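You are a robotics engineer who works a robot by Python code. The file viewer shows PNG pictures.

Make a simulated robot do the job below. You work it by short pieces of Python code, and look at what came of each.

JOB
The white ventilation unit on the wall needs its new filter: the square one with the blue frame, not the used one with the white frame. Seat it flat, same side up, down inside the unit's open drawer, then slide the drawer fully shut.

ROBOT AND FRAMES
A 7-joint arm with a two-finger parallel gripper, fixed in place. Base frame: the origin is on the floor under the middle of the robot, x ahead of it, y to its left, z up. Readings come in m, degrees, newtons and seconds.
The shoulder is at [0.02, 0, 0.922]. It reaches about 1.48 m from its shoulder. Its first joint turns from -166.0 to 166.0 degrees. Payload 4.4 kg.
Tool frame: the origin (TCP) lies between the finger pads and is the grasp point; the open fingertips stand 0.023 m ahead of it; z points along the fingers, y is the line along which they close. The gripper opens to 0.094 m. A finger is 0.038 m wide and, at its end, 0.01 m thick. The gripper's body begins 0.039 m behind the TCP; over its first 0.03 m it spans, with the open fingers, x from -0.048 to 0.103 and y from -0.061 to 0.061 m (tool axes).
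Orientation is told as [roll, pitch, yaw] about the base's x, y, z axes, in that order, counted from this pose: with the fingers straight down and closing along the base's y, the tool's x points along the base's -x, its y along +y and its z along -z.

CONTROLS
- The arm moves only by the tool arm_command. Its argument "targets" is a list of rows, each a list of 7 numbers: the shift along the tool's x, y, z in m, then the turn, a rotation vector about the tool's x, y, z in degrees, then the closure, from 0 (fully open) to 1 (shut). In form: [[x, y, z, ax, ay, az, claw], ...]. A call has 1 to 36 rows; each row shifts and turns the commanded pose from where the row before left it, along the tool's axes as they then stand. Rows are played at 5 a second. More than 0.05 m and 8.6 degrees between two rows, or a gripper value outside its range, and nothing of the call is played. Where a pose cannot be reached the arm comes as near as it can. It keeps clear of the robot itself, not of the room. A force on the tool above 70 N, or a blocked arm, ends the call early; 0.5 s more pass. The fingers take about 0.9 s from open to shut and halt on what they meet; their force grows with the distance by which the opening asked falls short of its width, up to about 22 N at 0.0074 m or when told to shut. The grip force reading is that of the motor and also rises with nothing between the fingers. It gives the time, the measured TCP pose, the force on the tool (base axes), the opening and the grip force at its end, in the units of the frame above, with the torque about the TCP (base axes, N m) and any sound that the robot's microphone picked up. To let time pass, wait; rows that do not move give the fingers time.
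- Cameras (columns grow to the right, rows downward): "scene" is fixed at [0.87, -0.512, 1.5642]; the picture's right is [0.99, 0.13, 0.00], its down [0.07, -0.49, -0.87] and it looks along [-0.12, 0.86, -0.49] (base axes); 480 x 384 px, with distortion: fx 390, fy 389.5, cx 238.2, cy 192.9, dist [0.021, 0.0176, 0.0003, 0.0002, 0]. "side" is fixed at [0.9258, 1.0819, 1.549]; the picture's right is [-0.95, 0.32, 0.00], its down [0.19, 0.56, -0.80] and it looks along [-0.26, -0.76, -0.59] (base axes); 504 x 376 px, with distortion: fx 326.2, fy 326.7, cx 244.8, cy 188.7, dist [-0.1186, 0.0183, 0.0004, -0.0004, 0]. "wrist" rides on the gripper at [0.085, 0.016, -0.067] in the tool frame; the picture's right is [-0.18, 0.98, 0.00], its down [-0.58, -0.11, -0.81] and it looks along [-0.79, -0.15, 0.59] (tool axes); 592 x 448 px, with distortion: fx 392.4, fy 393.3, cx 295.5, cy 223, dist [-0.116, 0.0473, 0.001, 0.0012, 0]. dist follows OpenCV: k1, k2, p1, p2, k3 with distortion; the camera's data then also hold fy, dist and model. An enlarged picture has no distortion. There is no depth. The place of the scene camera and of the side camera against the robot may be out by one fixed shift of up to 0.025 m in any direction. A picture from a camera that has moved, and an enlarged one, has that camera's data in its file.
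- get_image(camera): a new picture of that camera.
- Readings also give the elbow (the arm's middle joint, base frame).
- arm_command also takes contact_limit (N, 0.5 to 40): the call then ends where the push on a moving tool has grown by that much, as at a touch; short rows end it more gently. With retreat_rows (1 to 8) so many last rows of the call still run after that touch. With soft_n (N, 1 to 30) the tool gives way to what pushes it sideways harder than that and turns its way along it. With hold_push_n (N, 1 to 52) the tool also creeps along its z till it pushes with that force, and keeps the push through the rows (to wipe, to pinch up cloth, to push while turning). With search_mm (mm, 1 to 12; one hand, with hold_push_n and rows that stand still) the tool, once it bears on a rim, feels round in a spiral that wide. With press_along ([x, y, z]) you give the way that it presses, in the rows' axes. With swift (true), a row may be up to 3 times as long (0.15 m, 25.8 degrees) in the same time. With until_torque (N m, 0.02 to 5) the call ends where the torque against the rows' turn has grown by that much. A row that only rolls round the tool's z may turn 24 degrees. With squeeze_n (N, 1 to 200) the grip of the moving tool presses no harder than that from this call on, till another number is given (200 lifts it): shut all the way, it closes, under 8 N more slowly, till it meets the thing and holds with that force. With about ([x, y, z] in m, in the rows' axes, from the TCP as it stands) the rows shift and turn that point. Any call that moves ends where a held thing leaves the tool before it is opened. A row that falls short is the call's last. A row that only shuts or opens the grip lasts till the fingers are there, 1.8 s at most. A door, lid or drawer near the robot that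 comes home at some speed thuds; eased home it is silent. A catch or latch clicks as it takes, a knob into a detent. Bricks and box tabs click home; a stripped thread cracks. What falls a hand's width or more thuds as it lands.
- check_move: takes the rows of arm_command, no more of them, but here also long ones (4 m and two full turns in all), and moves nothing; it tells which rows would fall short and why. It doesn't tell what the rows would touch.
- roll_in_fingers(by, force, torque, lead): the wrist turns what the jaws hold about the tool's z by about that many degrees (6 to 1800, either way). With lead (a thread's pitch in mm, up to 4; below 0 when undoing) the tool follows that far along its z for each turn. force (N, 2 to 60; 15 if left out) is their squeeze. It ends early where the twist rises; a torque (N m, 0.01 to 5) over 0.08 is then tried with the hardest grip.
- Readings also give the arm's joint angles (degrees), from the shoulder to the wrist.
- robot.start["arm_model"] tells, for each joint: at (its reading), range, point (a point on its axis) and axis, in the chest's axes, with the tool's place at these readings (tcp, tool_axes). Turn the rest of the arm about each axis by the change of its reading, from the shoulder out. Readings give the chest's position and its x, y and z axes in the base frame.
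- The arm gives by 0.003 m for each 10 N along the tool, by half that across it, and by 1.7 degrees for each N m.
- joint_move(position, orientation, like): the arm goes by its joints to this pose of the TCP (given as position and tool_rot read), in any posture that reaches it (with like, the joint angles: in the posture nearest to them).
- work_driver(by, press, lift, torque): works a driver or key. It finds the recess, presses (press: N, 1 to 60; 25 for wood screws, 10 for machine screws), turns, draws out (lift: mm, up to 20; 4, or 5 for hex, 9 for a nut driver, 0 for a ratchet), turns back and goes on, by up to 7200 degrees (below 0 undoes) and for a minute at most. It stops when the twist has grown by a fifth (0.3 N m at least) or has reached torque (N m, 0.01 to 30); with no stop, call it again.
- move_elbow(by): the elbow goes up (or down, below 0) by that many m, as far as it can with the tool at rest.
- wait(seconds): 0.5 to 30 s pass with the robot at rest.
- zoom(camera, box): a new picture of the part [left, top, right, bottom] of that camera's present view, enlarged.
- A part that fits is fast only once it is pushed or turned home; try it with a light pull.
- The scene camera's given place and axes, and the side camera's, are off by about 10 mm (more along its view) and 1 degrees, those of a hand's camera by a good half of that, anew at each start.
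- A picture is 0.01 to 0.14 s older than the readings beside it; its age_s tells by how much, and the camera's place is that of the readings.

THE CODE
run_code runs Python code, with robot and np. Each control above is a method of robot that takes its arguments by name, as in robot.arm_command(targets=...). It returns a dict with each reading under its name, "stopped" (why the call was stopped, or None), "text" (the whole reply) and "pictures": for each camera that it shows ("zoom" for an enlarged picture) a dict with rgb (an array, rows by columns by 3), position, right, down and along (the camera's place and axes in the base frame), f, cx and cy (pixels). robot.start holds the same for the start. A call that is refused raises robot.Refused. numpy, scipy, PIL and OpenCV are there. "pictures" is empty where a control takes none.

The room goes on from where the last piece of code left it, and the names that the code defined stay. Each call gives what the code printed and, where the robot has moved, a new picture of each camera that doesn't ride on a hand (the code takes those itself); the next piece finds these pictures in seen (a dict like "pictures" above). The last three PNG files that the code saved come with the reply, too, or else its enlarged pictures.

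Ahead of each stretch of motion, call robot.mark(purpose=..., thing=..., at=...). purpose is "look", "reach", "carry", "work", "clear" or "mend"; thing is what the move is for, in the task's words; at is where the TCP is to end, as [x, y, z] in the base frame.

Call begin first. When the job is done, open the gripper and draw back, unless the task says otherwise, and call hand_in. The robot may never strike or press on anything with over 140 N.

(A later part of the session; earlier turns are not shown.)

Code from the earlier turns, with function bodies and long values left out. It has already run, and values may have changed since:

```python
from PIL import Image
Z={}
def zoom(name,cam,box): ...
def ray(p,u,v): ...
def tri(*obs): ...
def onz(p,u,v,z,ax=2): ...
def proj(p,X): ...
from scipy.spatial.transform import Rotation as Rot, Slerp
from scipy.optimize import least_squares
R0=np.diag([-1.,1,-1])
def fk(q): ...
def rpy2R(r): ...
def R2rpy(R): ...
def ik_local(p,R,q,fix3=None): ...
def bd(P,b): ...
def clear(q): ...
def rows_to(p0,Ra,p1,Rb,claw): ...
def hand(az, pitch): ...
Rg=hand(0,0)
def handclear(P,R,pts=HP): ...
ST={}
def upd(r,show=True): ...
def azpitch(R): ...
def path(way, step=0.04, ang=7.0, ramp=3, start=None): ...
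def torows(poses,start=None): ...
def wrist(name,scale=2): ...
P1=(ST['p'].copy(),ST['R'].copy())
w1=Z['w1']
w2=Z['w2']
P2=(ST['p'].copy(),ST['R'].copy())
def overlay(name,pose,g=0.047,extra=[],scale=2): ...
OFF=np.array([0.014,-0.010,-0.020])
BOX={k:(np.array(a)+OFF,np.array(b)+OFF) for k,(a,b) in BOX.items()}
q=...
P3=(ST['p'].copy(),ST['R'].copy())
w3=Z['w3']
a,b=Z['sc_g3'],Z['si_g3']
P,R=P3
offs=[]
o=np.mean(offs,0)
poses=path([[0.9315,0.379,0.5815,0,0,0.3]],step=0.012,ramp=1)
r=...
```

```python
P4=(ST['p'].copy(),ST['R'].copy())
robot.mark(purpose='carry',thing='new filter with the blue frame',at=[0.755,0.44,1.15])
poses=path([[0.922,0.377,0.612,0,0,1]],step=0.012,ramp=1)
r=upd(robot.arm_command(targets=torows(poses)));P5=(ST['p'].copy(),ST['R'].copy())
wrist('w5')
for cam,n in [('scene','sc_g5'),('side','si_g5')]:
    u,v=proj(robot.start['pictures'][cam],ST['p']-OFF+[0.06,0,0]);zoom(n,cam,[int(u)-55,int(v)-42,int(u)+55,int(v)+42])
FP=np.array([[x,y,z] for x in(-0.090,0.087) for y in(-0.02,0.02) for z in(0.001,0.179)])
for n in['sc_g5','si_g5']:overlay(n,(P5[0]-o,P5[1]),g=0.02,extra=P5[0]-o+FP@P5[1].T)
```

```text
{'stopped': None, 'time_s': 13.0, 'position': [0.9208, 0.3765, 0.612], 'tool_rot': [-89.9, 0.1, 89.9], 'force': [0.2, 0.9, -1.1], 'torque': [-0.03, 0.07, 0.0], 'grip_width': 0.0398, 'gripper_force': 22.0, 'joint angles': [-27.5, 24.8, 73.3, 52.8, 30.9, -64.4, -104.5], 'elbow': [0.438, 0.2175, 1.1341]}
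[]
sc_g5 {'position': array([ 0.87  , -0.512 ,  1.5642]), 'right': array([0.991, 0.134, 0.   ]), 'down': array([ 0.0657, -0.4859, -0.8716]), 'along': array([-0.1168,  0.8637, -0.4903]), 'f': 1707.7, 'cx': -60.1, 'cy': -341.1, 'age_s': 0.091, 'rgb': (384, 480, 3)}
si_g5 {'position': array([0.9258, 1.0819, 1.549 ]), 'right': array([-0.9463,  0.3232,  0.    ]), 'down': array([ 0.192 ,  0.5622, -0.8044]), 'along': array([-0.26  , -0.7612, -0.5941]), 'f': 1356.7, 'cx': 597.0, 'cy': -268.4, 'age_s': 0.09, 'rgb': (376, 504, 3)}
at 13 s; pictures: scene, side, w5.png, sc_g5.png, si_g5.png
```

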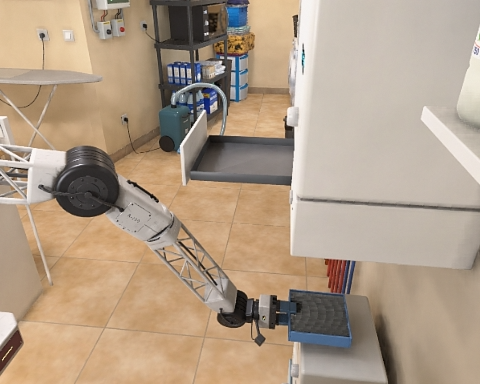

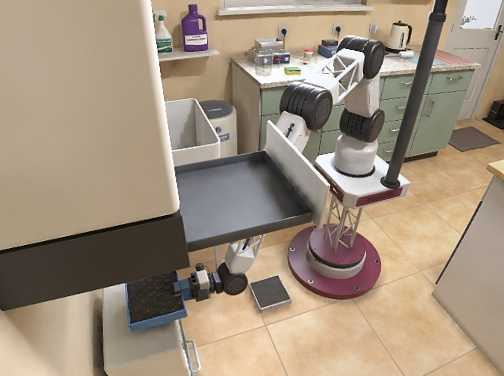

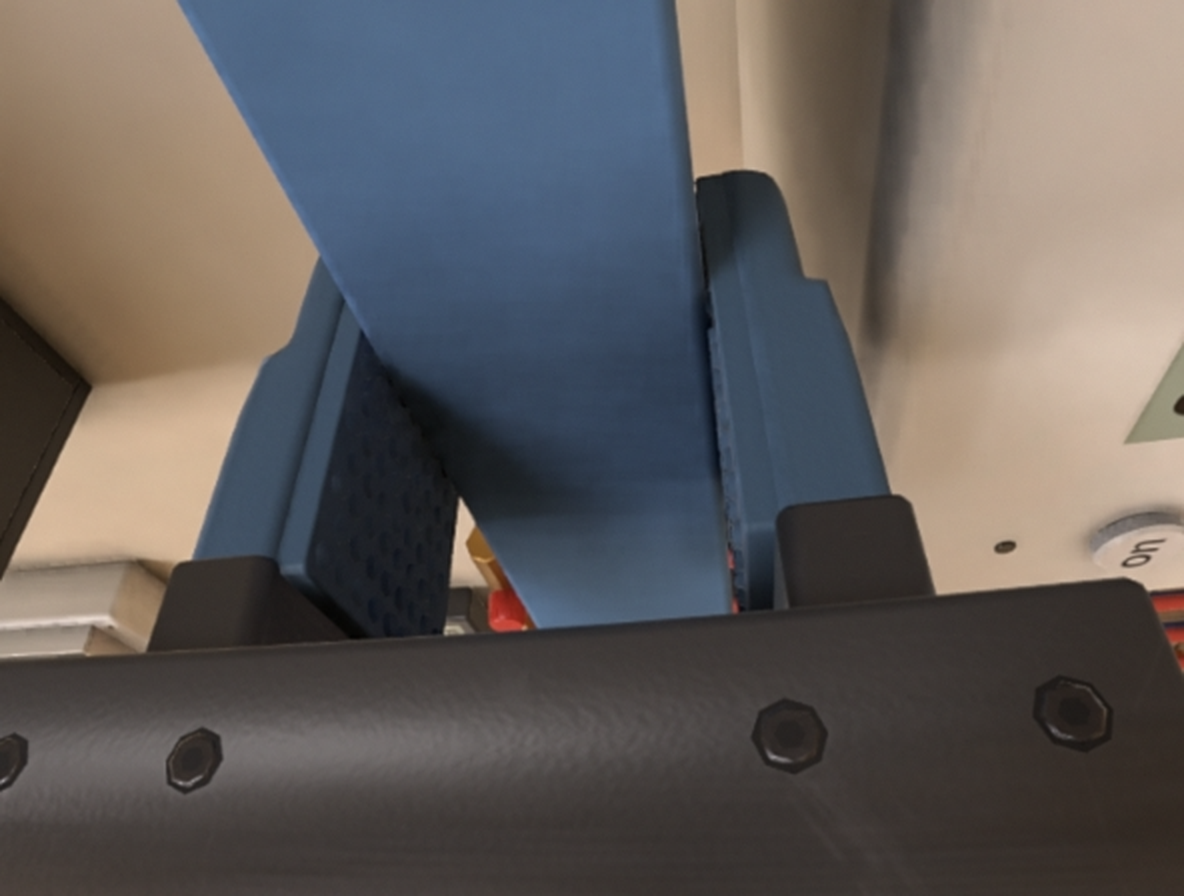

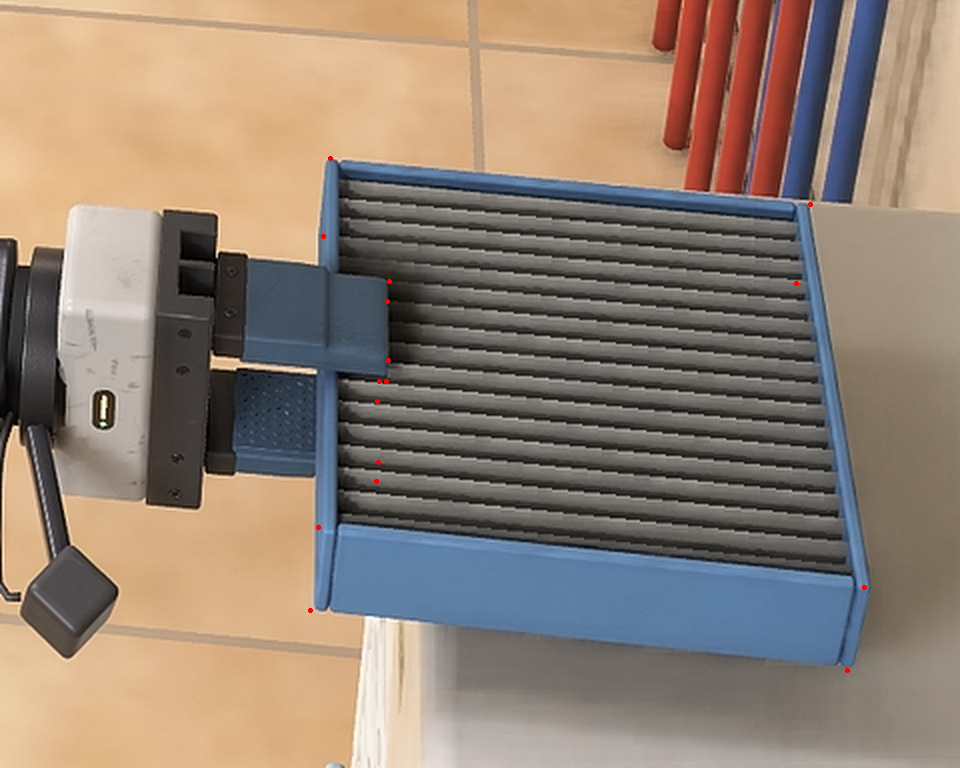

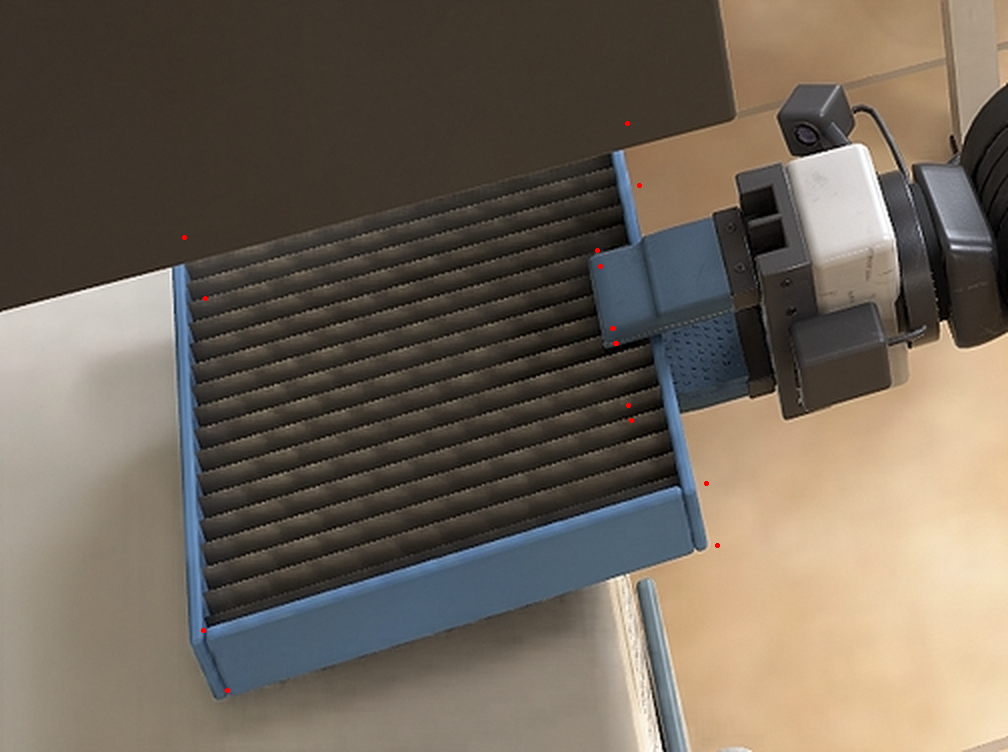

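```python
FE=np.array([[x,y,z] for x in np.linspace(-0.090,0.087,7) for y in(-0.02,0.02) for z in np.linspace(0.001,0.179,7)])
way=[[0.82,0.32,0.67,8,0,1],[0.70,0.19,0.82,30,0,1],[0.65,0.075,1.02,58,0,1],[0.68,0.10,1.175,80,3,1],[0.73,0.26,1.22,90,10,1],[0.752,0.41,1.205,90,17,1]]
poses=path(way,step=0.038,ang=6,ramp=3);print(len(poses))
q=ST['q']
for P,R,c in poses:
    q=ik_local(P,R,q);cl=clear(q);print(P,q.round(0),cl['fore1'],cl['fore2'],handclear(P,R),handclear(P,R,FE))
rows=torows(poses)
print(robot.check_move(targets=rows[:36])['text'])
```

```text
32
[0.9128 0.3729 0.6155] [ -27.   23.   74.   54.   30.  -65. -104.] ('front', 0.111) ('front', 0.111) ('cab', 0.018) ('cab', 0.035)
[0.8971 0.3654 0.6228] [ -27.   21.   75.   56.   29.  -65. -103.] ('front', 0.117) ('front', 0.117) ('cab', 0.034) ('cab', 0.043)
[0.874  0.3538 0.6345] [ -27.   17.   77.   59.   26.  -66. -102.] ('front', 0.13) ('front', 0.13) ('cab', 0.058) ('cab', 0.054)
[0.8449 0.3371 0.6518] [ -26.   13.   79.   63.   23.  -66. -100.] ('front', 0.153) ('front', 0.147) ('cab', 0.09) ('cab', 0.072)
[0.8184 0.3187 0.6714] [-25.   8.  81.  67.  18. -67. -98.] ('front', 0.181) ('front', 0.167) ('cab', 0.121) ('cab', 0.091)
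[0.7942 0.2988 0.6925] [-24.   3.  82.  71.  13. -67. -95.] ('front', 0.213) ('front', 0.188) ('cab', 0.151) ('cab', 0.113)
[0.7718 0.2781 0.7147] [-22.  -2.  83.  76.   8. -67. -93.] ('front', 0.245) ('front', 0.211) ('cab', 0.181) ('cab', 0.135)
[0.751  0.2568 0.738 ] [-20.  -6.  83.  80.   2. -66. -91.] ('front', 0.277) ('front', 0.234) ('cab', 0.21) ('cab', 0.158)
[0.7321 0.2352 0.7626] [-17. -11.  83.  84.  -5. -66. -88.] ('front', 0.309) ('front', 0.258) ('sink', 0.225) ('cab', 0.184)
[0.7154 0.2136 0.7887] [-14. -14.  82.  88. -12. -66. -85.] ('front', 0.341) ('front', 0.281) ('sink', 0.2) ('cab', 0.213)
[0.7014 0.1924 0.8166] [-11. -18.  81.  91. -20. -65. -81.] ('front', 0.373) ('sink', 0.254) ('sink', 0.176) ('unit', 0.213)
[0.6898 0.1708 0.8454] [ -8. -21.  79.  94. -29. -65. -77.] ('front', 0.404) ('sink', 0.225) ('sink', 0.152) ('unit', 0.185)
[0.6793 0.1482 0.8737] [ -4. -23.  77.  97. -37. -66. -73.] ('front', 0.433) ('sink', 0.197) ('sink', 0.128) ('unit', 0.157)
[0.6697 0.1259 0.9026] [ -1. -24.  74.  99. -45. -67. -68.] ('front', 0.461) ('sink', 0.175) ('sink', 0.105) ('unit', 0.129)
[0.6613 0.1051 0.933 ] [  3. -26.  72. 100. -54. -68. -63.] ('front', 0.487) ('sink', 0.163) ('sink', 0.092) ('unit', 0.103)
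[0.6546 0.0876 0.9658] [  5. -27.  69. 101. -61. -71. -59.] ('front', 0.509) ('sink', 0.164) ('sink', 0.098) ('unit', 0.08)
[0.6506 0.0766 1.0016] [  8. -27.  67. 101. -69. -73. -54.] ('front', 0.527) ('sink', 0.179) ('sink', 0.122) ('unit', 0.067)
[0.6508 0.0755 1.0392] [  8. -27.  64. 100. -74. -76. -49.] ('front', 0.539) ('sink', 0.205) ('sink', 0.157) ('unit', 0.07)
[0.6551 0.0783 1.0766] [  9. -27.  62.  99. -79. -78. -45.] ('front', 0.546) ('sink', 0.237) ('unit', 0.168) ('front', 0.067)
[0.6617 0.0832 1.1135] [  8. -26.  59.  97. -84. -81. -41.] ('front', 0.551) ('sink', 0.273) ('unit', 0.149) ('front', 0.063)
[0.6706 0.0904 1.1495] [  8. -24.  57.  94. -88. -84. -37.] ('front', 0.553) ('unit', 0.308) ('unit', 0.127) ('front', 0.058)
[0.6836 0.1054 1.181 ] [  6. -23.  55.  91. -91. -86. -33.] ('front', 0.548) ('unit', 0.278) ('unit', 0.098) ('front', 0.05)
[0.6965 0.1366 1.1975] [  3. -21.  54.  89. -93. -86. -31.] ('front', 0.535) ('unit', 0.241) ('unit', 0.073) ('front', 0.024)
[0.7076 0.1711 1.208 ] [  0. -19.  53.  87. -94. -85. -30.] ('front', 0.521) ('unit', 0.208) ('unit', 0.06) ('front', 0.0)
[0.7175 0.2068 1.2152] [ -2. -18.  52.  85. -95. -83. -28.] ('front', 0.506) ('unit', 0.18) ('unit', 0.049) ('front', 0.0)
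[0.7264 0.2433 1.2194] [ -5. -17.  51.  83. -96. -81. -27.] ('front', 0.491) ('unit', 0.159) ('unit', 0.04) ('front', 0.0)
[0.734  0.2803 1.2199] [ -8. -15.  51.  82. -96. -78. -26.] ('front', 0.476) ('unit', 0.15) ('unit', 0.032) ('front', 0.005)
[0.7406 0.3175 1.2187] [-11. -14.  50.  81. -97. -74. -25.] ('front', 0.46) ('unit', 0.143) ('unit', 0.025) ('front', 0.012)
[0.7461 0.3547 1.2154] [-14. -13.  50.  79. -97. -71. -23.] ('front', 0.443) ('unit', 0.138) ('unit', 0.02) ('front', 0.017)
[0.7495 0.3825 1.2112] [-16. -12.  49.  78. -98. -69. -23.] ('front', 0.43) ('unit', 0.135) ('unit', 0.017) ('front', 0.02)
[0.7513 0.4009 1.2073] [-17. -11.  49.  78. -98. -67. -22.] ('front', 0.421) ('unit', 0.133) ('unit', 0.015) ('front', 0.022)
[0.752 0.41  1.205] [-18. -10.  49.  77. -98. -67. -22.] ('front', 0.417) ('unit', 0.132) ('unit', 0.014) ('front', 0.023)
every row is in reach
at 13 s; pictures: scene, side
```

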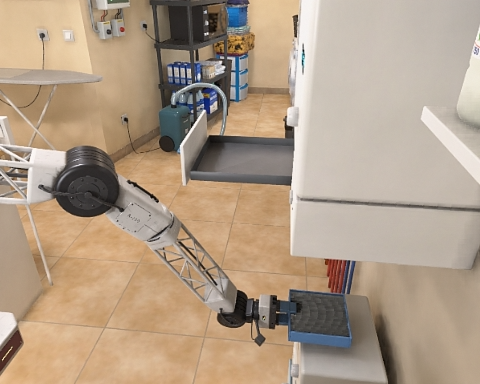

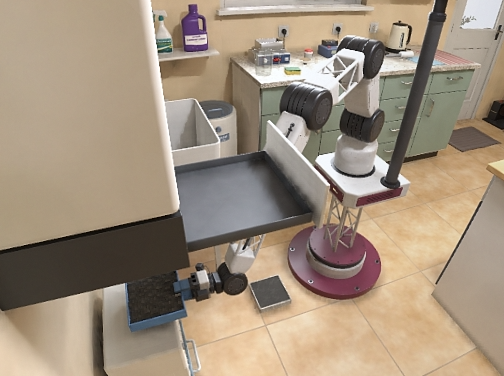

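```python
BOX['unit']=(np.array([0.895,0.09,1.05]),np.array([1.23,0.67,1.9]));BOX['knob']=(np.array([0.875,0.17,1.28]),np.array([0.9,0.26,1.335]))
way=[[0.82,0.32,0.67,8,0,1],[0.70,0.19,0.82,30,0,1],[0.655,0.07,1.02,58,0,1],[0.70,0.085,1.18,82,0,1],[0.745,0.24,1.225,90,4,1],[0.753,0.41,1.205,90,16,1]]
poses=path(way,step=0.038,ang=6,ramp=3);print(len(poses))
q=ST['q'];m=1
for P,R,c in poses[12:]:
    h,f=handclear(P,R),handclear(P,R,FE);m=min(m,h[1],f[1]);print(P,h,f)
if m>0.02:
    r=upd(robot.arm_command(targets=torows(poses)));P6=(ST['p'].copy(),ST['R'].copy())
    wrist('w6')
    zoom('sc_g6','scene',[170,75,320,195]);zoom('si_g6','side',[160,85,350,252])
    for n in['sc_g6','si_g6']:overlay(n,(P6[0]-o,P6[1]),g=0.02,extra=P6[0]-o+FP@P6[1].T)
```

```text
33
[0.6825 0.1506 0.8691] ('sink', 0.13) ('unit', 0.162)
[0.674  0.1277 0.8973] ('sink', 0.107) ('unit', 0.136)
[0.6665 0.106  0.9266] ('sink', 0.09) ('unit', 0.111)
[0.6603 0.087  0.9581] ('sink', 0.092) ('unit', 0.089)
[0.6561 0.0736 0.9926] ('sink', 0.112) ('unit', 0.074)
[0.6553 0.0701 1.0295] ('sink', 0.145) ('unit', 0.074)
[0.6606 0.0712 1.0663] ('unit', 0.179) ('front', 0.075)
[0.6696 0.0735 1.1025] ('unit', 0.159) ('front', 0.073)
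[0.6811 0.0769 1.1378] ('unit', 0.137) ('front', 0.072)
[0.6954 0.0825 1.1717] ('unit', 0.111) ('front', 0.071)
[0.7118 0.1034 1.1958] ('unit', 0.079) ('front', 0.055)
[0.7236 0.1363 1.2086] ('unit', 0.056) ('front', 0.029)
[0.7331 0.1713 1.2172] ('unit', 0.045) ('front', 0.021)
[0.7406 0.2074 1.2229] ('knob', 0.019) ('front', 0.025)
[0.7454 0.2443 1.225 ] ('knob', 0.014) ('front', 0.026)
[0.7482 0.2814 1.2244] ('knob', 0.009) ('front', 0.024)
[0.7505 0.3186 1.2221] ('knob', 0.007) ('front', 0.022)
[0.7521 0.3555 1.2175] ('knob', 0.005) ('front', 0.023)
[0.7528 0.383  1.2122] ('unit', 0.024) ('front', 0.024)
[0.753  0.401  1.2076] ('unit', 0.024) ('front', 0.024)
[0.753 0.41  1.205] ('unit', 0.024) ('front', 0.024)
at 13 s; pictures: none, as the robot has not moved
```

```python
HP=np.array([[x,y,z] for x in(-0.02,0.02) for y in(-0.061,0.061) for z in(0.023,-0.04)]+[[x,y,z] for x in(-0.055,0.035) for y in(-0.055,0.055) for z in(-0.04,-0.08,-0.11)]+[[x,y,z] for x in(0.07,0.116) for y in(-0.008,0.042) for z in(-0.05,-0.08,-0.11)])
way=[[0.82,0.32,0.67,8,0,1],[0.70,0.19,0.82,30,0,1],[0.66,0.07,1.01,58,0,1],[0.715,0.08,1.16,84,0,1],[0.752,0.23,1.20,90,4,1],[0.754,0.41,1.19,90,16,1]]
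poses=path(way,step=0.038,ang=6,ramp=3);print(len(poses))
m=1
for P,R,c in poses[12:]:
    h,f=handclear(P,R,HP),handclear(P,R,FE);m=min(m,h[1],f[1]);print(P,h,f)
if m>0.02:
    r=upd(robot.arm_command(targets=torows(poses)));P6=(ST['p'].copy(),ST['R'].copy())
    wrist('w6')
    zoom('sc_g6','scene',[170,75,320,195]);zoom('si_g6','side',[160,85,350,252])
    for n in['sc_g6','si_g6']:overlay(n,(P6[0]-o,P6[1]),g=0.02,extra=P6[0]-o+FP@P6[1].T)
```

```text
33
[0.6847 0.1521 0.8657] ('sink', 0.133) ('unit', 0.165)
[0.6769 0.1287 0.8932] ('sink', 0.109) ('unit', 0.139)
[0.6701 0.1064 0.9218] ('sink', 0.092) ('unit', 0.114)
[0.6645 0.0868 0.9526] ('sink', 0.091) ('unit', 0.091)
[0.6608 0.0731 0.9866] ('sink', 0.11) ('unit', 0.073)
[0.6608 0.0701 1.0228] ('sink', 0.143) ('unit', 0.07)
[0.6683 0.0709 1.057 ] ('sink', 0.177) ('unit', 0.074)
[0.6799 0.0724 1.0901] ('unit', 0.158) ('front', 0.075)
[0.6944 0.0747 1.1228] ('unit', 0.132) ('front', 0.076)
[0.7118 0.0788 1.1551] ('unit', 0.105) ('unit', 0.076)
[0.7279 0.1018 1.1764] ('unit', 0.071) ('front', 0.06)
[0.738  0.1357 1.1872] ('unit', 0.043) ('front', 0.032)
[0.7454 0.1711 1.1945] ('unit', 0.034) ('front', 0.019)
[0.7505 0.2074 1.199 ] ('unit', 0.029) ('front', 0.022)
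[0.7523 0.2442 1.2   ] ('unit', 0.027) ('front', 0.023)
[0.753  0.2812 1.1998] ('unit', 0.026) ('front', 0.024)
[0.7535 0.3181 1.1988] ('unit', 0.026) ('front', 0.024)
[0.7538 0.355  1.1966] ('unit', 0.025) ('front', 0.025)
[0.754  0.3826 1.1938] ('unit', 0.025) ('front', 0.025)
[0.754  0.4009 1.1914] ('unit', 0.025) ('front', 0.025)
[0.754 0.41  1.19 ] ('unit', 0.025) ('front', 0.025)
at 13 s; pictures: none, as the robot has not moved
```

```python
r=upd(robot.arm_command(targets=torows(poses)));P6=(ST['p'].copy(),ST['R'].copy())
wrist('w6')
zoom('sc_g6','scene',[170,75,320,195]);zoom('si_g6','side',[160,85,350,252])
for n in['sc_g6','si_g6']:overlay(n,(P6[0]-o,P6[1]),g=0.02,extra=P6[0]-o+FP@P6[1].T)
```

```text
{'stopped': None, 'time_s': 20.1, 'position': [0.7537, 0.4087, 1.1894], 'tool_rot': [-74.2, 0.5, 179.9], 'force': [-0.6, 0.1, -0.9], 'torque': [-0.09, -0.05, 0.01], 'grip_width': 0.0398, 'gripper_force': 22.3, 'joint angles': [-18.0, -9.9, 49.5, 78.0, -96.5, -66.8, -24.3], 'elbow': [0.2047, 0.0643, 1.4887]}
[]
sc_g6 {'position': array([ 0.87  , -0.512 ,  1.5642]), 'right': array([0.991, 0.134, 0.   ]), 'down': array([ 0.0657, -0.4859, -0.8716]), 'along': array([-0.1168,  0.8637, -0.4903]), 'f': 1248.4, 'cx': 218.2, 'cy': 377.3, 'age_s': 0.107, 'rgb': (384, 480, 3)}
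si_g6 {'position': array([0.9258, 1.0819, 1.549 ]), 'right': array([-0.9463,  0.3232,  0.    ]), 'down': array([ 0.192 ,  0.5622, -0.8044]), 'along': array([-0.26  , -0.7612, -0.5941]), 'f': 720.1, 'cx': 228.3, 'cy': 234.4, 'age_s': 0.107, 'rgb': (376, 504, 3)}
at 20 s; pictures: scene, side, w6.png, sc_g6.png, si_g6.png
```

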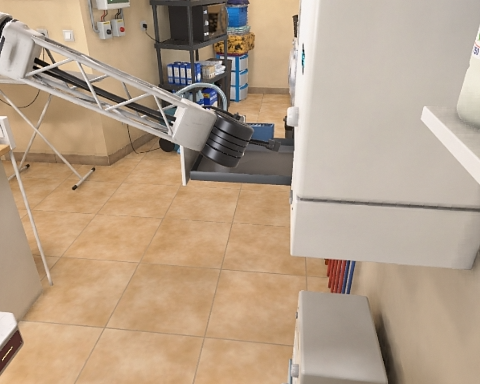

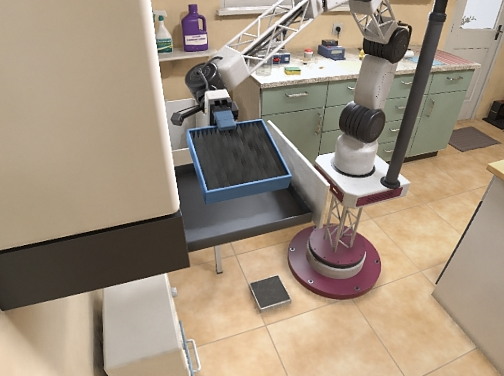

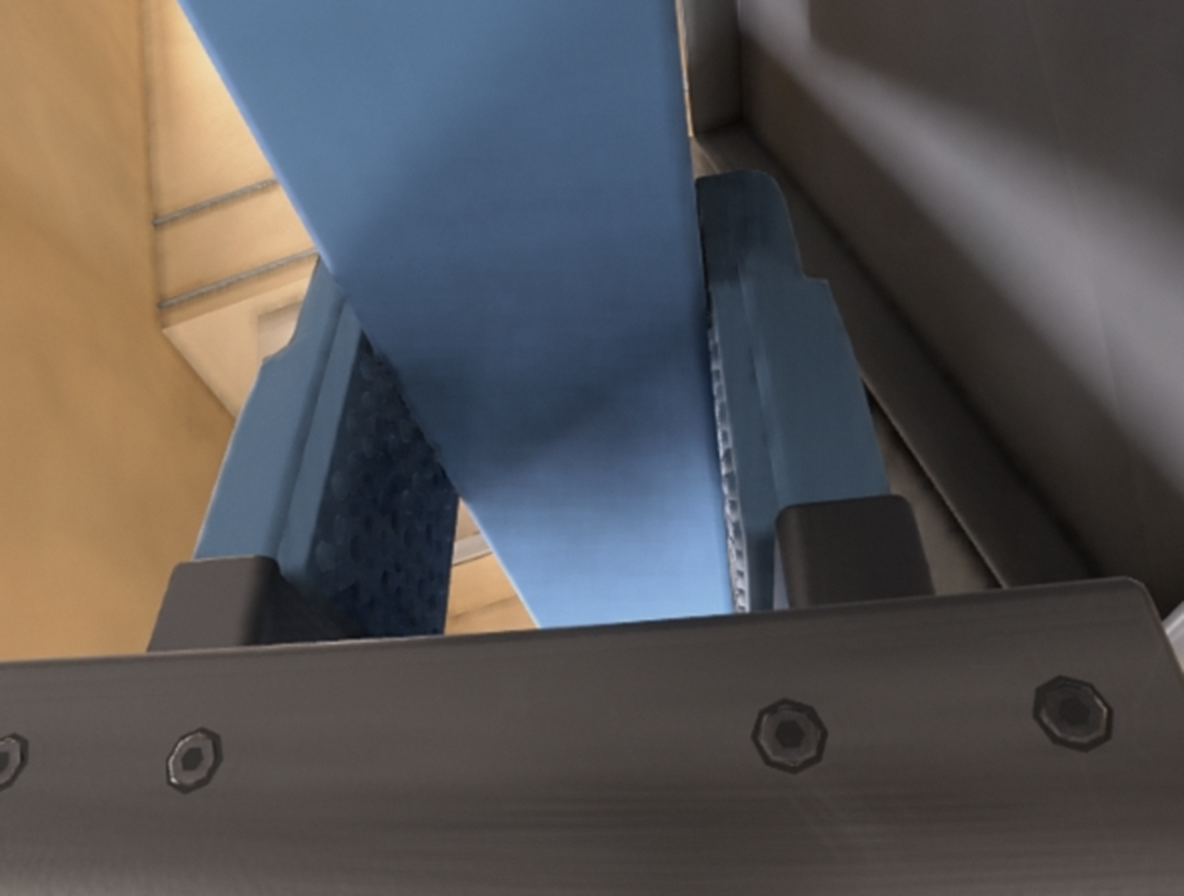

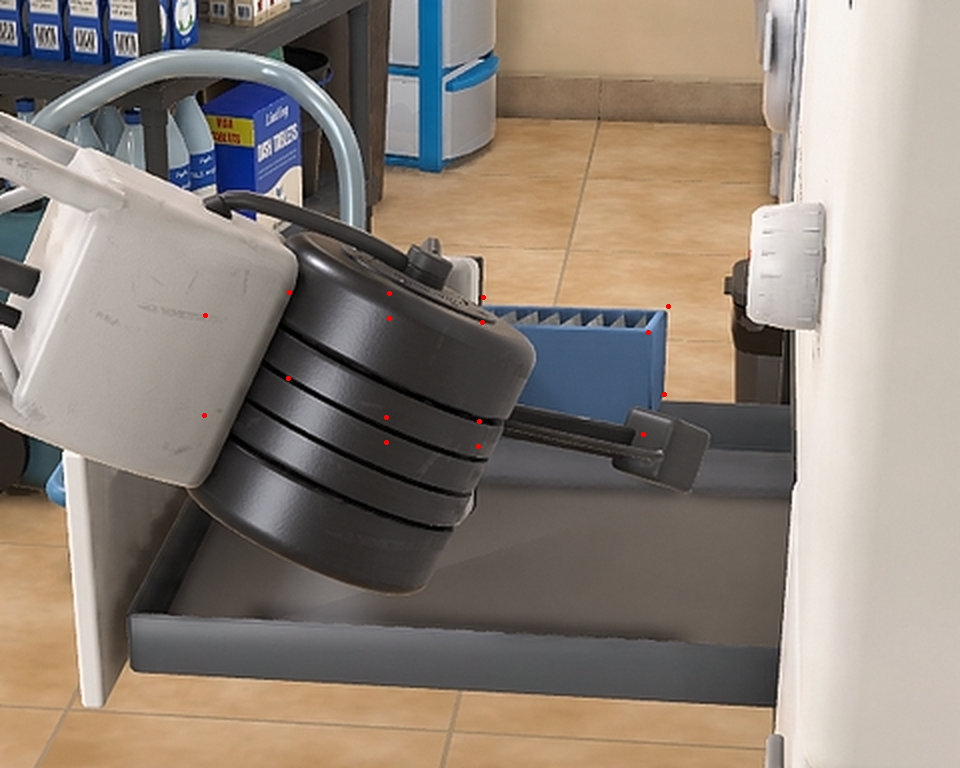

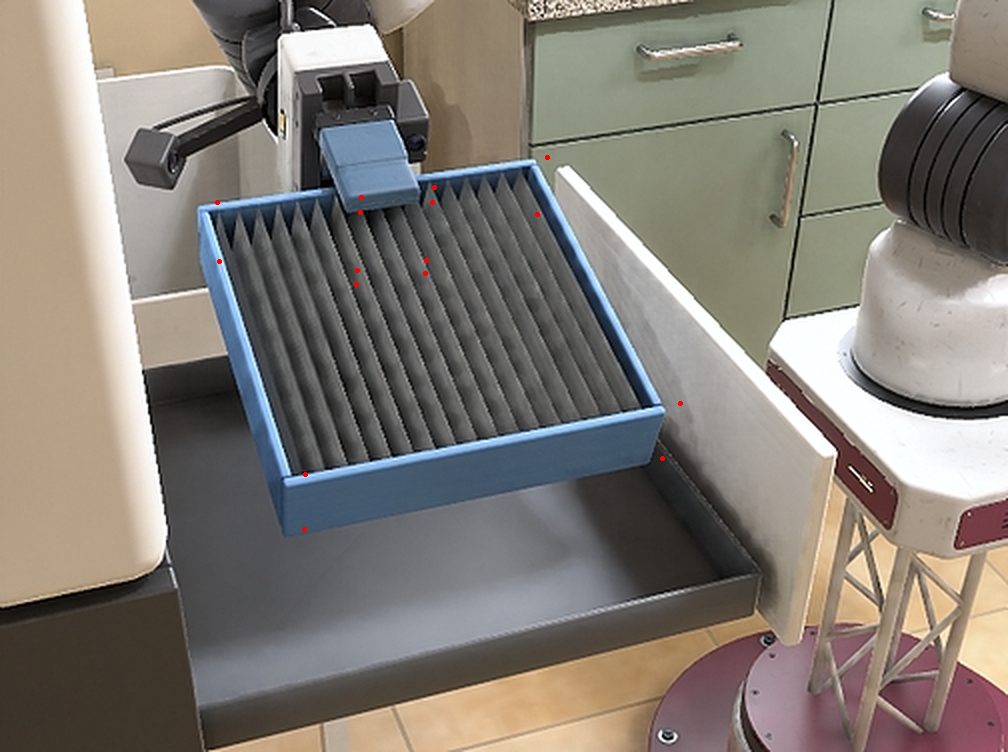

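```python
def T(P,x): return P[0]+P[1]@np.array(x)
P0=(np.array(robot.start['position']),R0)
obs={'scene':[],'side':[]}
def add(c,n,X,u,v,s=2): obs[c].append((n,X,(u+0.5)/s-0.5,(v+0.5)/s-0.5))
g=0.049
add('scene','sc_g2',T(P2,[-0.019,g,0.023]),511,399);add('scene','sc_g2',T(P2,[0.019,g,0.023]),500,504);add('scene','sc_g2',T(P2,[0.019,-g,0.023]),540,233);add('scene','sc_g2',T(P2,[-0.019,-0.057,0.023]),553,100)
add('side','si_g2',T(P2,[-0.019,g,0.023]),529,516);add('side','si_g2',T(P2,[0.019,g,0.023]),485,430)
for (u1,v1),(u2,v2),x,y in [((450,469),(559,501),-0.019,g),((447,571),(534,403),0.019,g),((471,199),(521,297),-0.019,-0.057),((468,300),(498,194),0.019,-0.057)]:
    add('scene','sc_g3',T(P3,[x,y,0.023]),u1,v1);add('side','si_g3',T(P3,[x,y,0.023]),u2,v2)
add('scene','sc_g1',T(P1,[-0.019,g,0.023]),345,248,1);add('scene','sc_g1',T(P1,[0.019,-g,0.023]),400,169,1)
add('scene','sc_g',T(P0,[-0.019,g,0.023]),324,284,1);add('scene','sc_g',T(P0,[0.019,g,0.023]),261,281,1)
for x,y,z,u,v in [(0.087,-0.02,0.001,197,207),(-0.09,-0.02,0.001,536,159),(0.087,-0.02,0.179,283,482),(-0.09,-0.02,0.179,666,408),(0.087,0.02,0.179,284,537),(-0.09,0.02,0.179,649,464)]:
    add('side','si_g6',T(P6,[x,y,z]),u,v)
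add('scene','sc_g6',T(P6,[0.087,-0.02,0.179]),666,311);add('scene','sc_g6',T(P6,[0.087,-0.02,0.001]),652,329)
CAL={}
def corr(p,x):
    Q=Rot.from_rotvec(x[3:]).as_matrix();q=dict(p);q['position']=p['position']+x[:3]
    for k in['right','down','along']:q[k]=Q@p[k]
    return q
for c in obs:
    f=lambda x:np.r_[np.concatenate([(proj(corr(Z[n],x),X)-[u,v])/Z[n]['f']*np.linalg.norm(X-Z[n]['position'])/0.0015 for n,X,u,v in obs[c]]),(x[:3]-o)/0.012,x[3:]/0.015]
    s=least_squares(f,np.zeros(6));CAL[c]=s.x;print(c,s.x[:3],np.degrees(s.x[3:]),(s.fun*1.5).round(1))
def C(n): return corr(Z[n],CAL['scene' if n.startswith('sc') else 'side'])
a,b=C('sc_d'),C('si_d')
print('front top lowy',tri((a,37,177),(b,286,31)))
print('front top highy',tri((a,120,51),(b,444,199)))
A1=tri((a,70,261),(b,277,109));print('tray top lowx lowy',A1)
A2=tri((a,135,138),(b,403,270));print('tray top lowx highy',A2)
w6=Z['w6']
print('inner top corner',tri((a,137,139),(b,400,269),(w6,695/2,135/2)),'floor corner',tri((a,138,161),(w6,742/2,121/2)))
print('floor',onz(b,275,130,A1[0][1]+0.003,1),onz(b,45,170,A1[0][1]+0.003,1),onz(a,138,161,A2[0][1]-0.003,1),onz(a,422,173,A2[0][1]-0.003,1),onz(w6,742/2,121/2,A2[0][1]-0.003,1))
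print('top',onz(a,417,279,A1[0][1],1),onz(b,40,151,A1[0][1],1))
```

```text
scene [ 0.0038 -0.0105 -0.0217] [ 0.1384 -0.1495 -0.5168] [-0.3 -0.9 -0.9  0.9 -0.2 -1.2  0.6 -0.8  0.2  0.3  0.4  1.4  0.7 -0.3
  1.   0.2 -1.  -1.2 -0.5  0.7  0.7  0.4  0.2  0.2 -0.2 -1.4 -1.   1.7
 -1.2 -0.4 -0.1  0.2 -0.3 -0.9]
side [-0.0023 -0.01   -0.0171] [ 0.2294 -0.578   0.3373] [ 0.6 -0.7  1.  -0.8 -0.2  1.3  0.4  0.1 -1.  -0.1 -1.1  0.2  1.6 -0.2
 -1.1 -0.2  0.8  0.3 -0.7  0.3  0.7  0.2 -0.6 -0.5 -2.  -0.4  0.5  0.4
 -1.   0.6]
front top lowy (array([0.6211, 0.3538, 1.169 ]), [0.0005, 0.0005])
front top highy (array([0.6208, 0.6547, 1.1706]), [0.0004, 0.0004])
tray top lowx lowy (array([0.6362, 0.3729, 1.0934]), [0.0, 0.0])
tray top lowx highy (array([0.6349, 0.638 , 1.0932]), [0.0008, 0.0008])
inner top corner (array([0.6381, 0.6384, 1.0945]), [0.0027, 0.0015, 0.0024]) floor corner (array([0.637 , 0.6424, 1.0702]), [0.002, 0.002])
floor [0.6389 0.3759 1.0707] [0.8756 0.3759 1.0739] [0.6384 0.635  1.0712] [0.9035 0.635  1.0734] [0.6425 0.635  1.0753]
top [0.8991 0.3729 1.0954] [0.8772 0.3729 1.0941]
at 20 s; pictures: none, as the robot has not moved
```

```python
robot.mark(purpose='carry',thing='new filter with the blue frame',at=[0.757,0.448,1.146])
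poses=path([[0.757,0.444,1.165,90,18,1],[0.757,0.449,1.1455,90,18,1]],step=0.008,ramp=1)
r=upd(robot.arm_command(targets=torows(poses),contact_limit=2));P7=(ST['p'].copy(),ST['R'].copy())
print(P7[0]+FP@P7[1].T)
wrist('w7')
zoom('sc_g7','scene',[170,85,320,205]);zoom('si_g7','side',[160,100,350,252])
def big(n):
    im=Z[n]['rgb'];Image.fromarray(im).resize((im.shape[1]*2,im.shape[0]*2),Image.LANCZOS).save(n+'.png')
big('sc_g7');big('si_g7')
```

```text
{'stopped': "stopped in row 10: the force on the tool changed by as much as was asked; the commanded pose now lies on the row's line, as far along as the tool got", 'time_s': 23.6, 'position': [0.7578, 0.4482, 1.1489], 'tool_rot': [-72.0, -0.4, 179.9], 'force': [0.9, 0.7, -0.5], 'torque': [0.07, -0.09, -0.02], 'grip_width': 0.0398, 'gripper_force': 21.9, 'joint angles': [-20.8, -7.1, 49.9, 77.2, -96.4, -63.5, -24.7], 'elbow': [0.23, 0.0779, 1.4717]}
["stopped in row 10: the force on the tool changed by as much as was asked; the commanded pose now lies on the row's line, as far along as the tool got"]
[[0.6679 0.4555 1.1682]
 [0.6679 0.6248 1.1132]
 [0.6677 0.4431 1.1302]
 [0.6676 0.6124 1.0752]
 [0.8449 0.4552 1.167 ]
 [0.8449 0.6245 1.112 ]
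 [0.8447 0.4428 1.129 ]
 [0.8446 0.6121 1.074 ]]
sc_g7 {'position': array([ 0.87  , -0.512 ,  1.5642]), 'right': array([0.991, 0.134, 0.   ]), 'down': array([ 0.0657, -0.4859, -0.8716]), 'along': array([-0.1168,  0.8637, -0.4903]), 'f': 1248.4, 'cx': 218.2, 'cy': 345.2, 'age_s': 0.084, 'rgb': (384, 480, 3)}
si_g7 {'position': array([0.9258, 1.0819, 1.549 ]), 'right': array([-0.9463,  0.3232,  0.    ]), 'down': array([ 0.192 ,  0.5622, -0.8044]), 'along': array([-0.26  , -0.7612, -0.5941]), 'f': 792.6, 'cx': 226.1, 'cy': 220.1, 'age_s': 0.083, 'rgb': (376, 504, 3)}
at 24 s; pictures: scene, side, w7.png, sc_g7.png, si_g7.png
```

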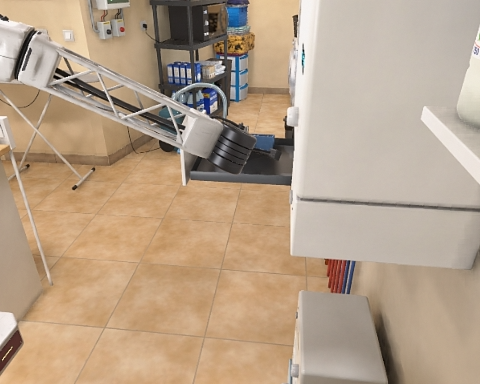

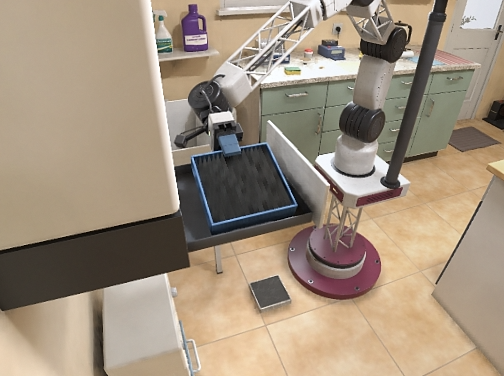

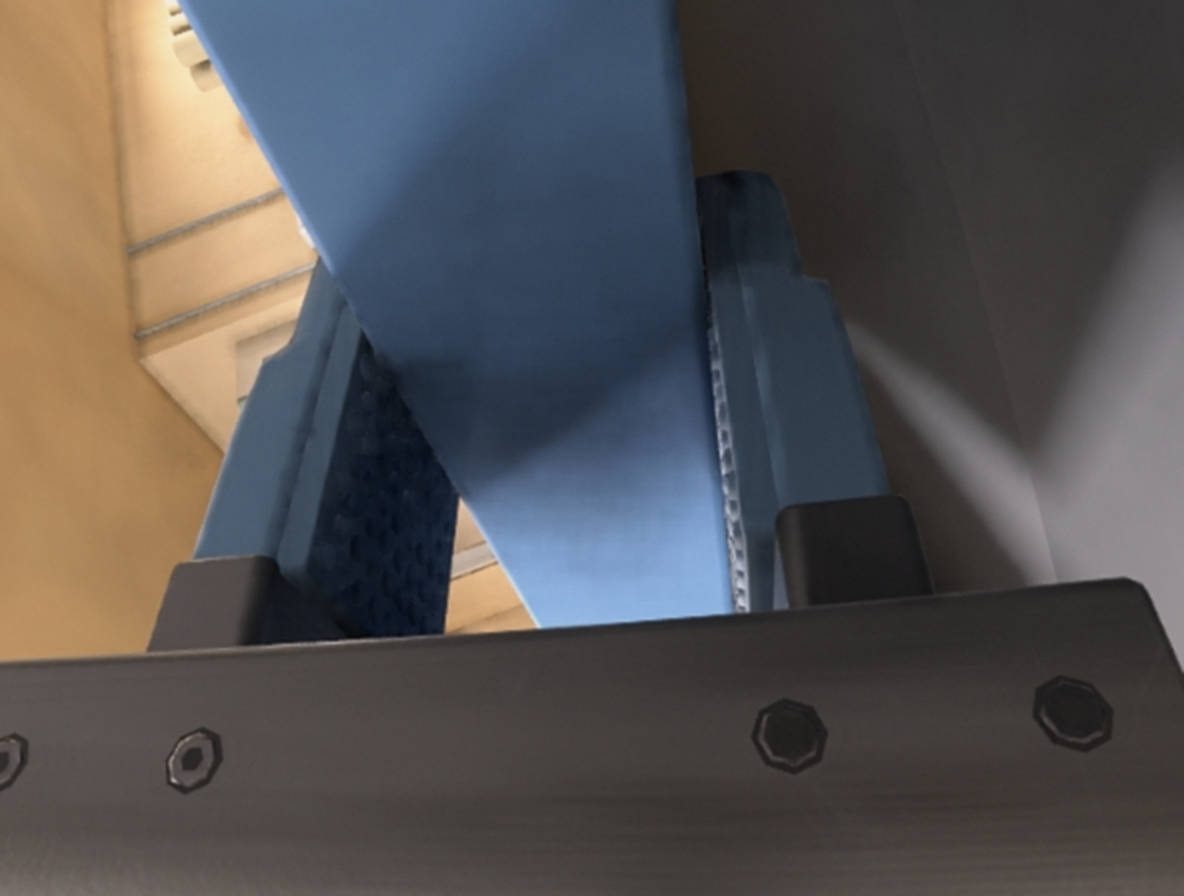

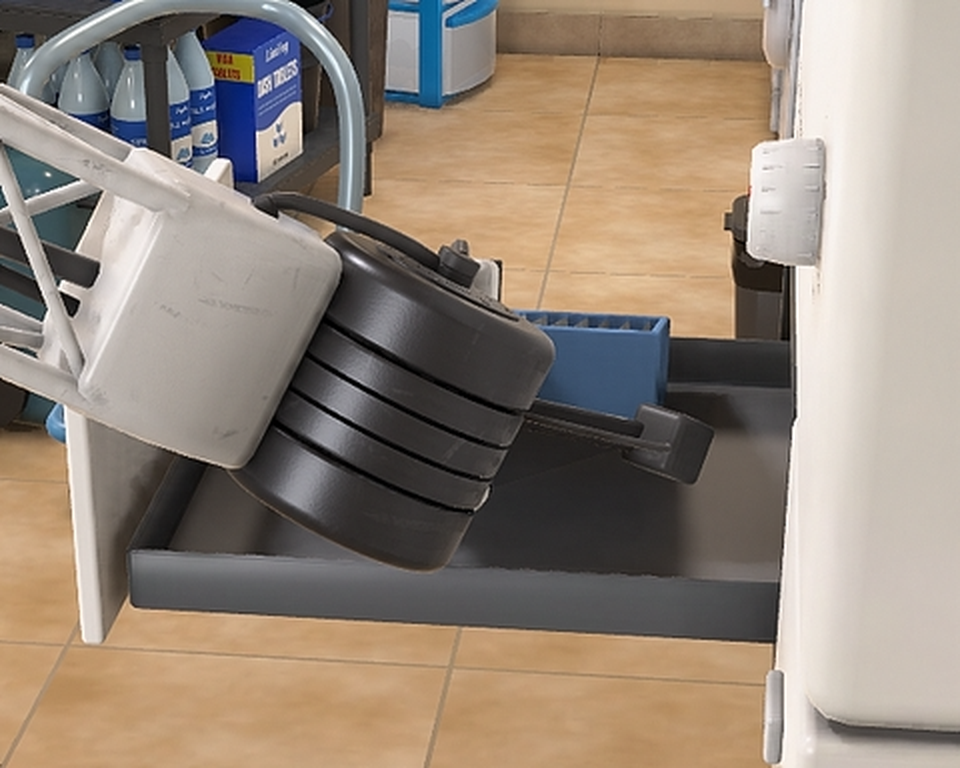

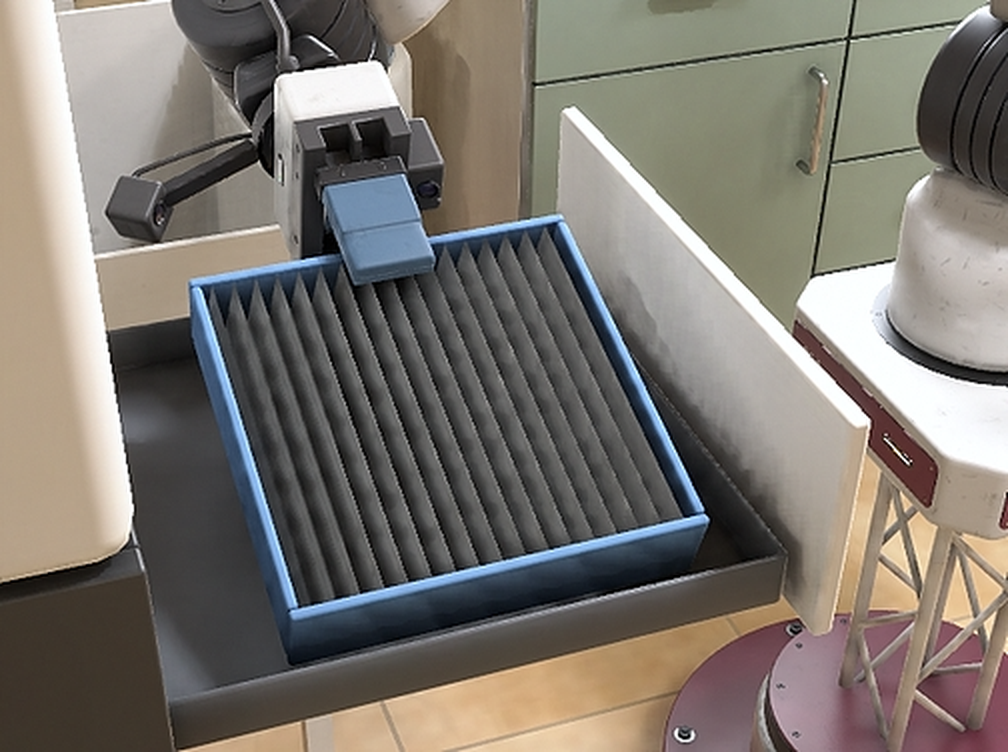

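```python
def tcp_for(Cy,Cz,th,h,s=0.001):
    t=np.radians(th);return np.array([0.7578,Cy-s*np.cos(t)+h*np.sin(t),Cz+s*np.sin(t)+h*np.cos(t)])
poses=[(ST['p'].copy(),ST['R'].copy(),0.52)]
for u in [0.1,0.25,0.42,0.6,0.77,0.91,1.0]:
    th=18+20*u;c=0.52*(1-u);h=0.047*(1-c);Cz=1.127+(1.0995-1.127)*u;Cy=0.6122-np.sqrt(0.178**2-(Cz-1.0746)**2)
    P=tcp_for(Cy,Cz,th,h);R=hand(90,th);poses.append((P,R,c))
    print(P,th,round(c,2),'tip',(P+R@[0,h+0.01,0.023])[1:],'body',(P+R@[0,0.057,-0.039])[1:],(P+R@[0,max(0.057,h+0.014),-0.058])[1:])
robot.mark(purpose='carry',thing='new filter with the blue frame',at=poses[-1][0].tolist())
r=upd(robot.arm_command(targets=torows(poses)));ST['claw']=0;P8=(ST['p'].copy(),ST['R'].copy())
wrist('w8')
zoom('sc_g8','scene',[170,85,320,205]);zoom('si_g8','side',[160,100,350,252]);big('sc_g8');big('si_g8')
```

```text
[0.7578 0.4489 1.1481] 20.0 0.47 tip [0.4585 1.1073] body [0.3927 1.1079] [0.3749 1.1144]
[0.7578 0.4504 1.1469] 23.0 0.39 tip [0.4565 1.1023] body [0.3922 1.1097] [0.3747 1.1171]
[0.7578 0.4527 1.1453] 26.4 0.3 tip [0.4542 1.0967] body [0.3924 1.1116] [0.3754 1.12  ]
[0.7578 0.4556 1.1432] 30.0 0.21 tip [0.4519 1.0908] body [0.3933 1.1134] [0.3769 1.1229]
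[0.7578 0.4589 1.1409] 33.4 0.12 tip [0.4498 1.0854] body [0.395  1.1148] [0.3791 1.1253]
[0.7578 0.462  1.1387] 36.2 0.05 tip [0.4482 1.0809] body [0.3968 1.1158] [0.3804 1.1255]
[0.7578 0.4641 1.1372] 38.0 0.0 tip [0.4471 1.0781] body [0.3983 1.1162] [0.3808 1.1248]
{'stopped': None, 'time_s': 26.1, 'position': [0.7574, 0.4645, 1.1361], 'tool_rot': [-52.1, 0.1, 180.0], 'force': [1.0, 0.1, 0.3], 'torque': [0.0, 0.0, -0.02], 'grip_width': 0.0939, 'gripper_force': 0.0, 'joint angles': [-23.8, -4.3, 44.0, 77.7, -119.0, -55.6, -9.9], 'elbow': [0.2288, 0.0906, 1.4871]}
[]
sc_g8 {'position': array([ 0.87  , -0.512 ,  1.5642]), 'right': array([0.991, 0.134, 0.   ]), 'down': array([ 0.0657, -0.4859, -0.8716]), 'along': array([-0.1168,  0.8637, -0.4903]), 'f': 1248.4, 'cx': 218.2, 'cy': 345.2, 'age_s': 0.084, 'rgb': (384, 480, 3)}
si_g8 {'position': array([0.9258, 1.0819, 1.549 ]), 'right': array([-0.9463,  0.3232,  0.    ]), 'down': array([ 0.192 ,  0.5622, -0.8044]), 'along': array([-0.26  , -0.7612, -0.5941]), 'f': 792.6, 'cx': 226.1, 'cy': 220.1, 'age_s': 0.083, 'rgb': (376, 504, 3)}
at 26 s; pictures: scene, side, w8.png, sc_g8.png, si_g8.png
```

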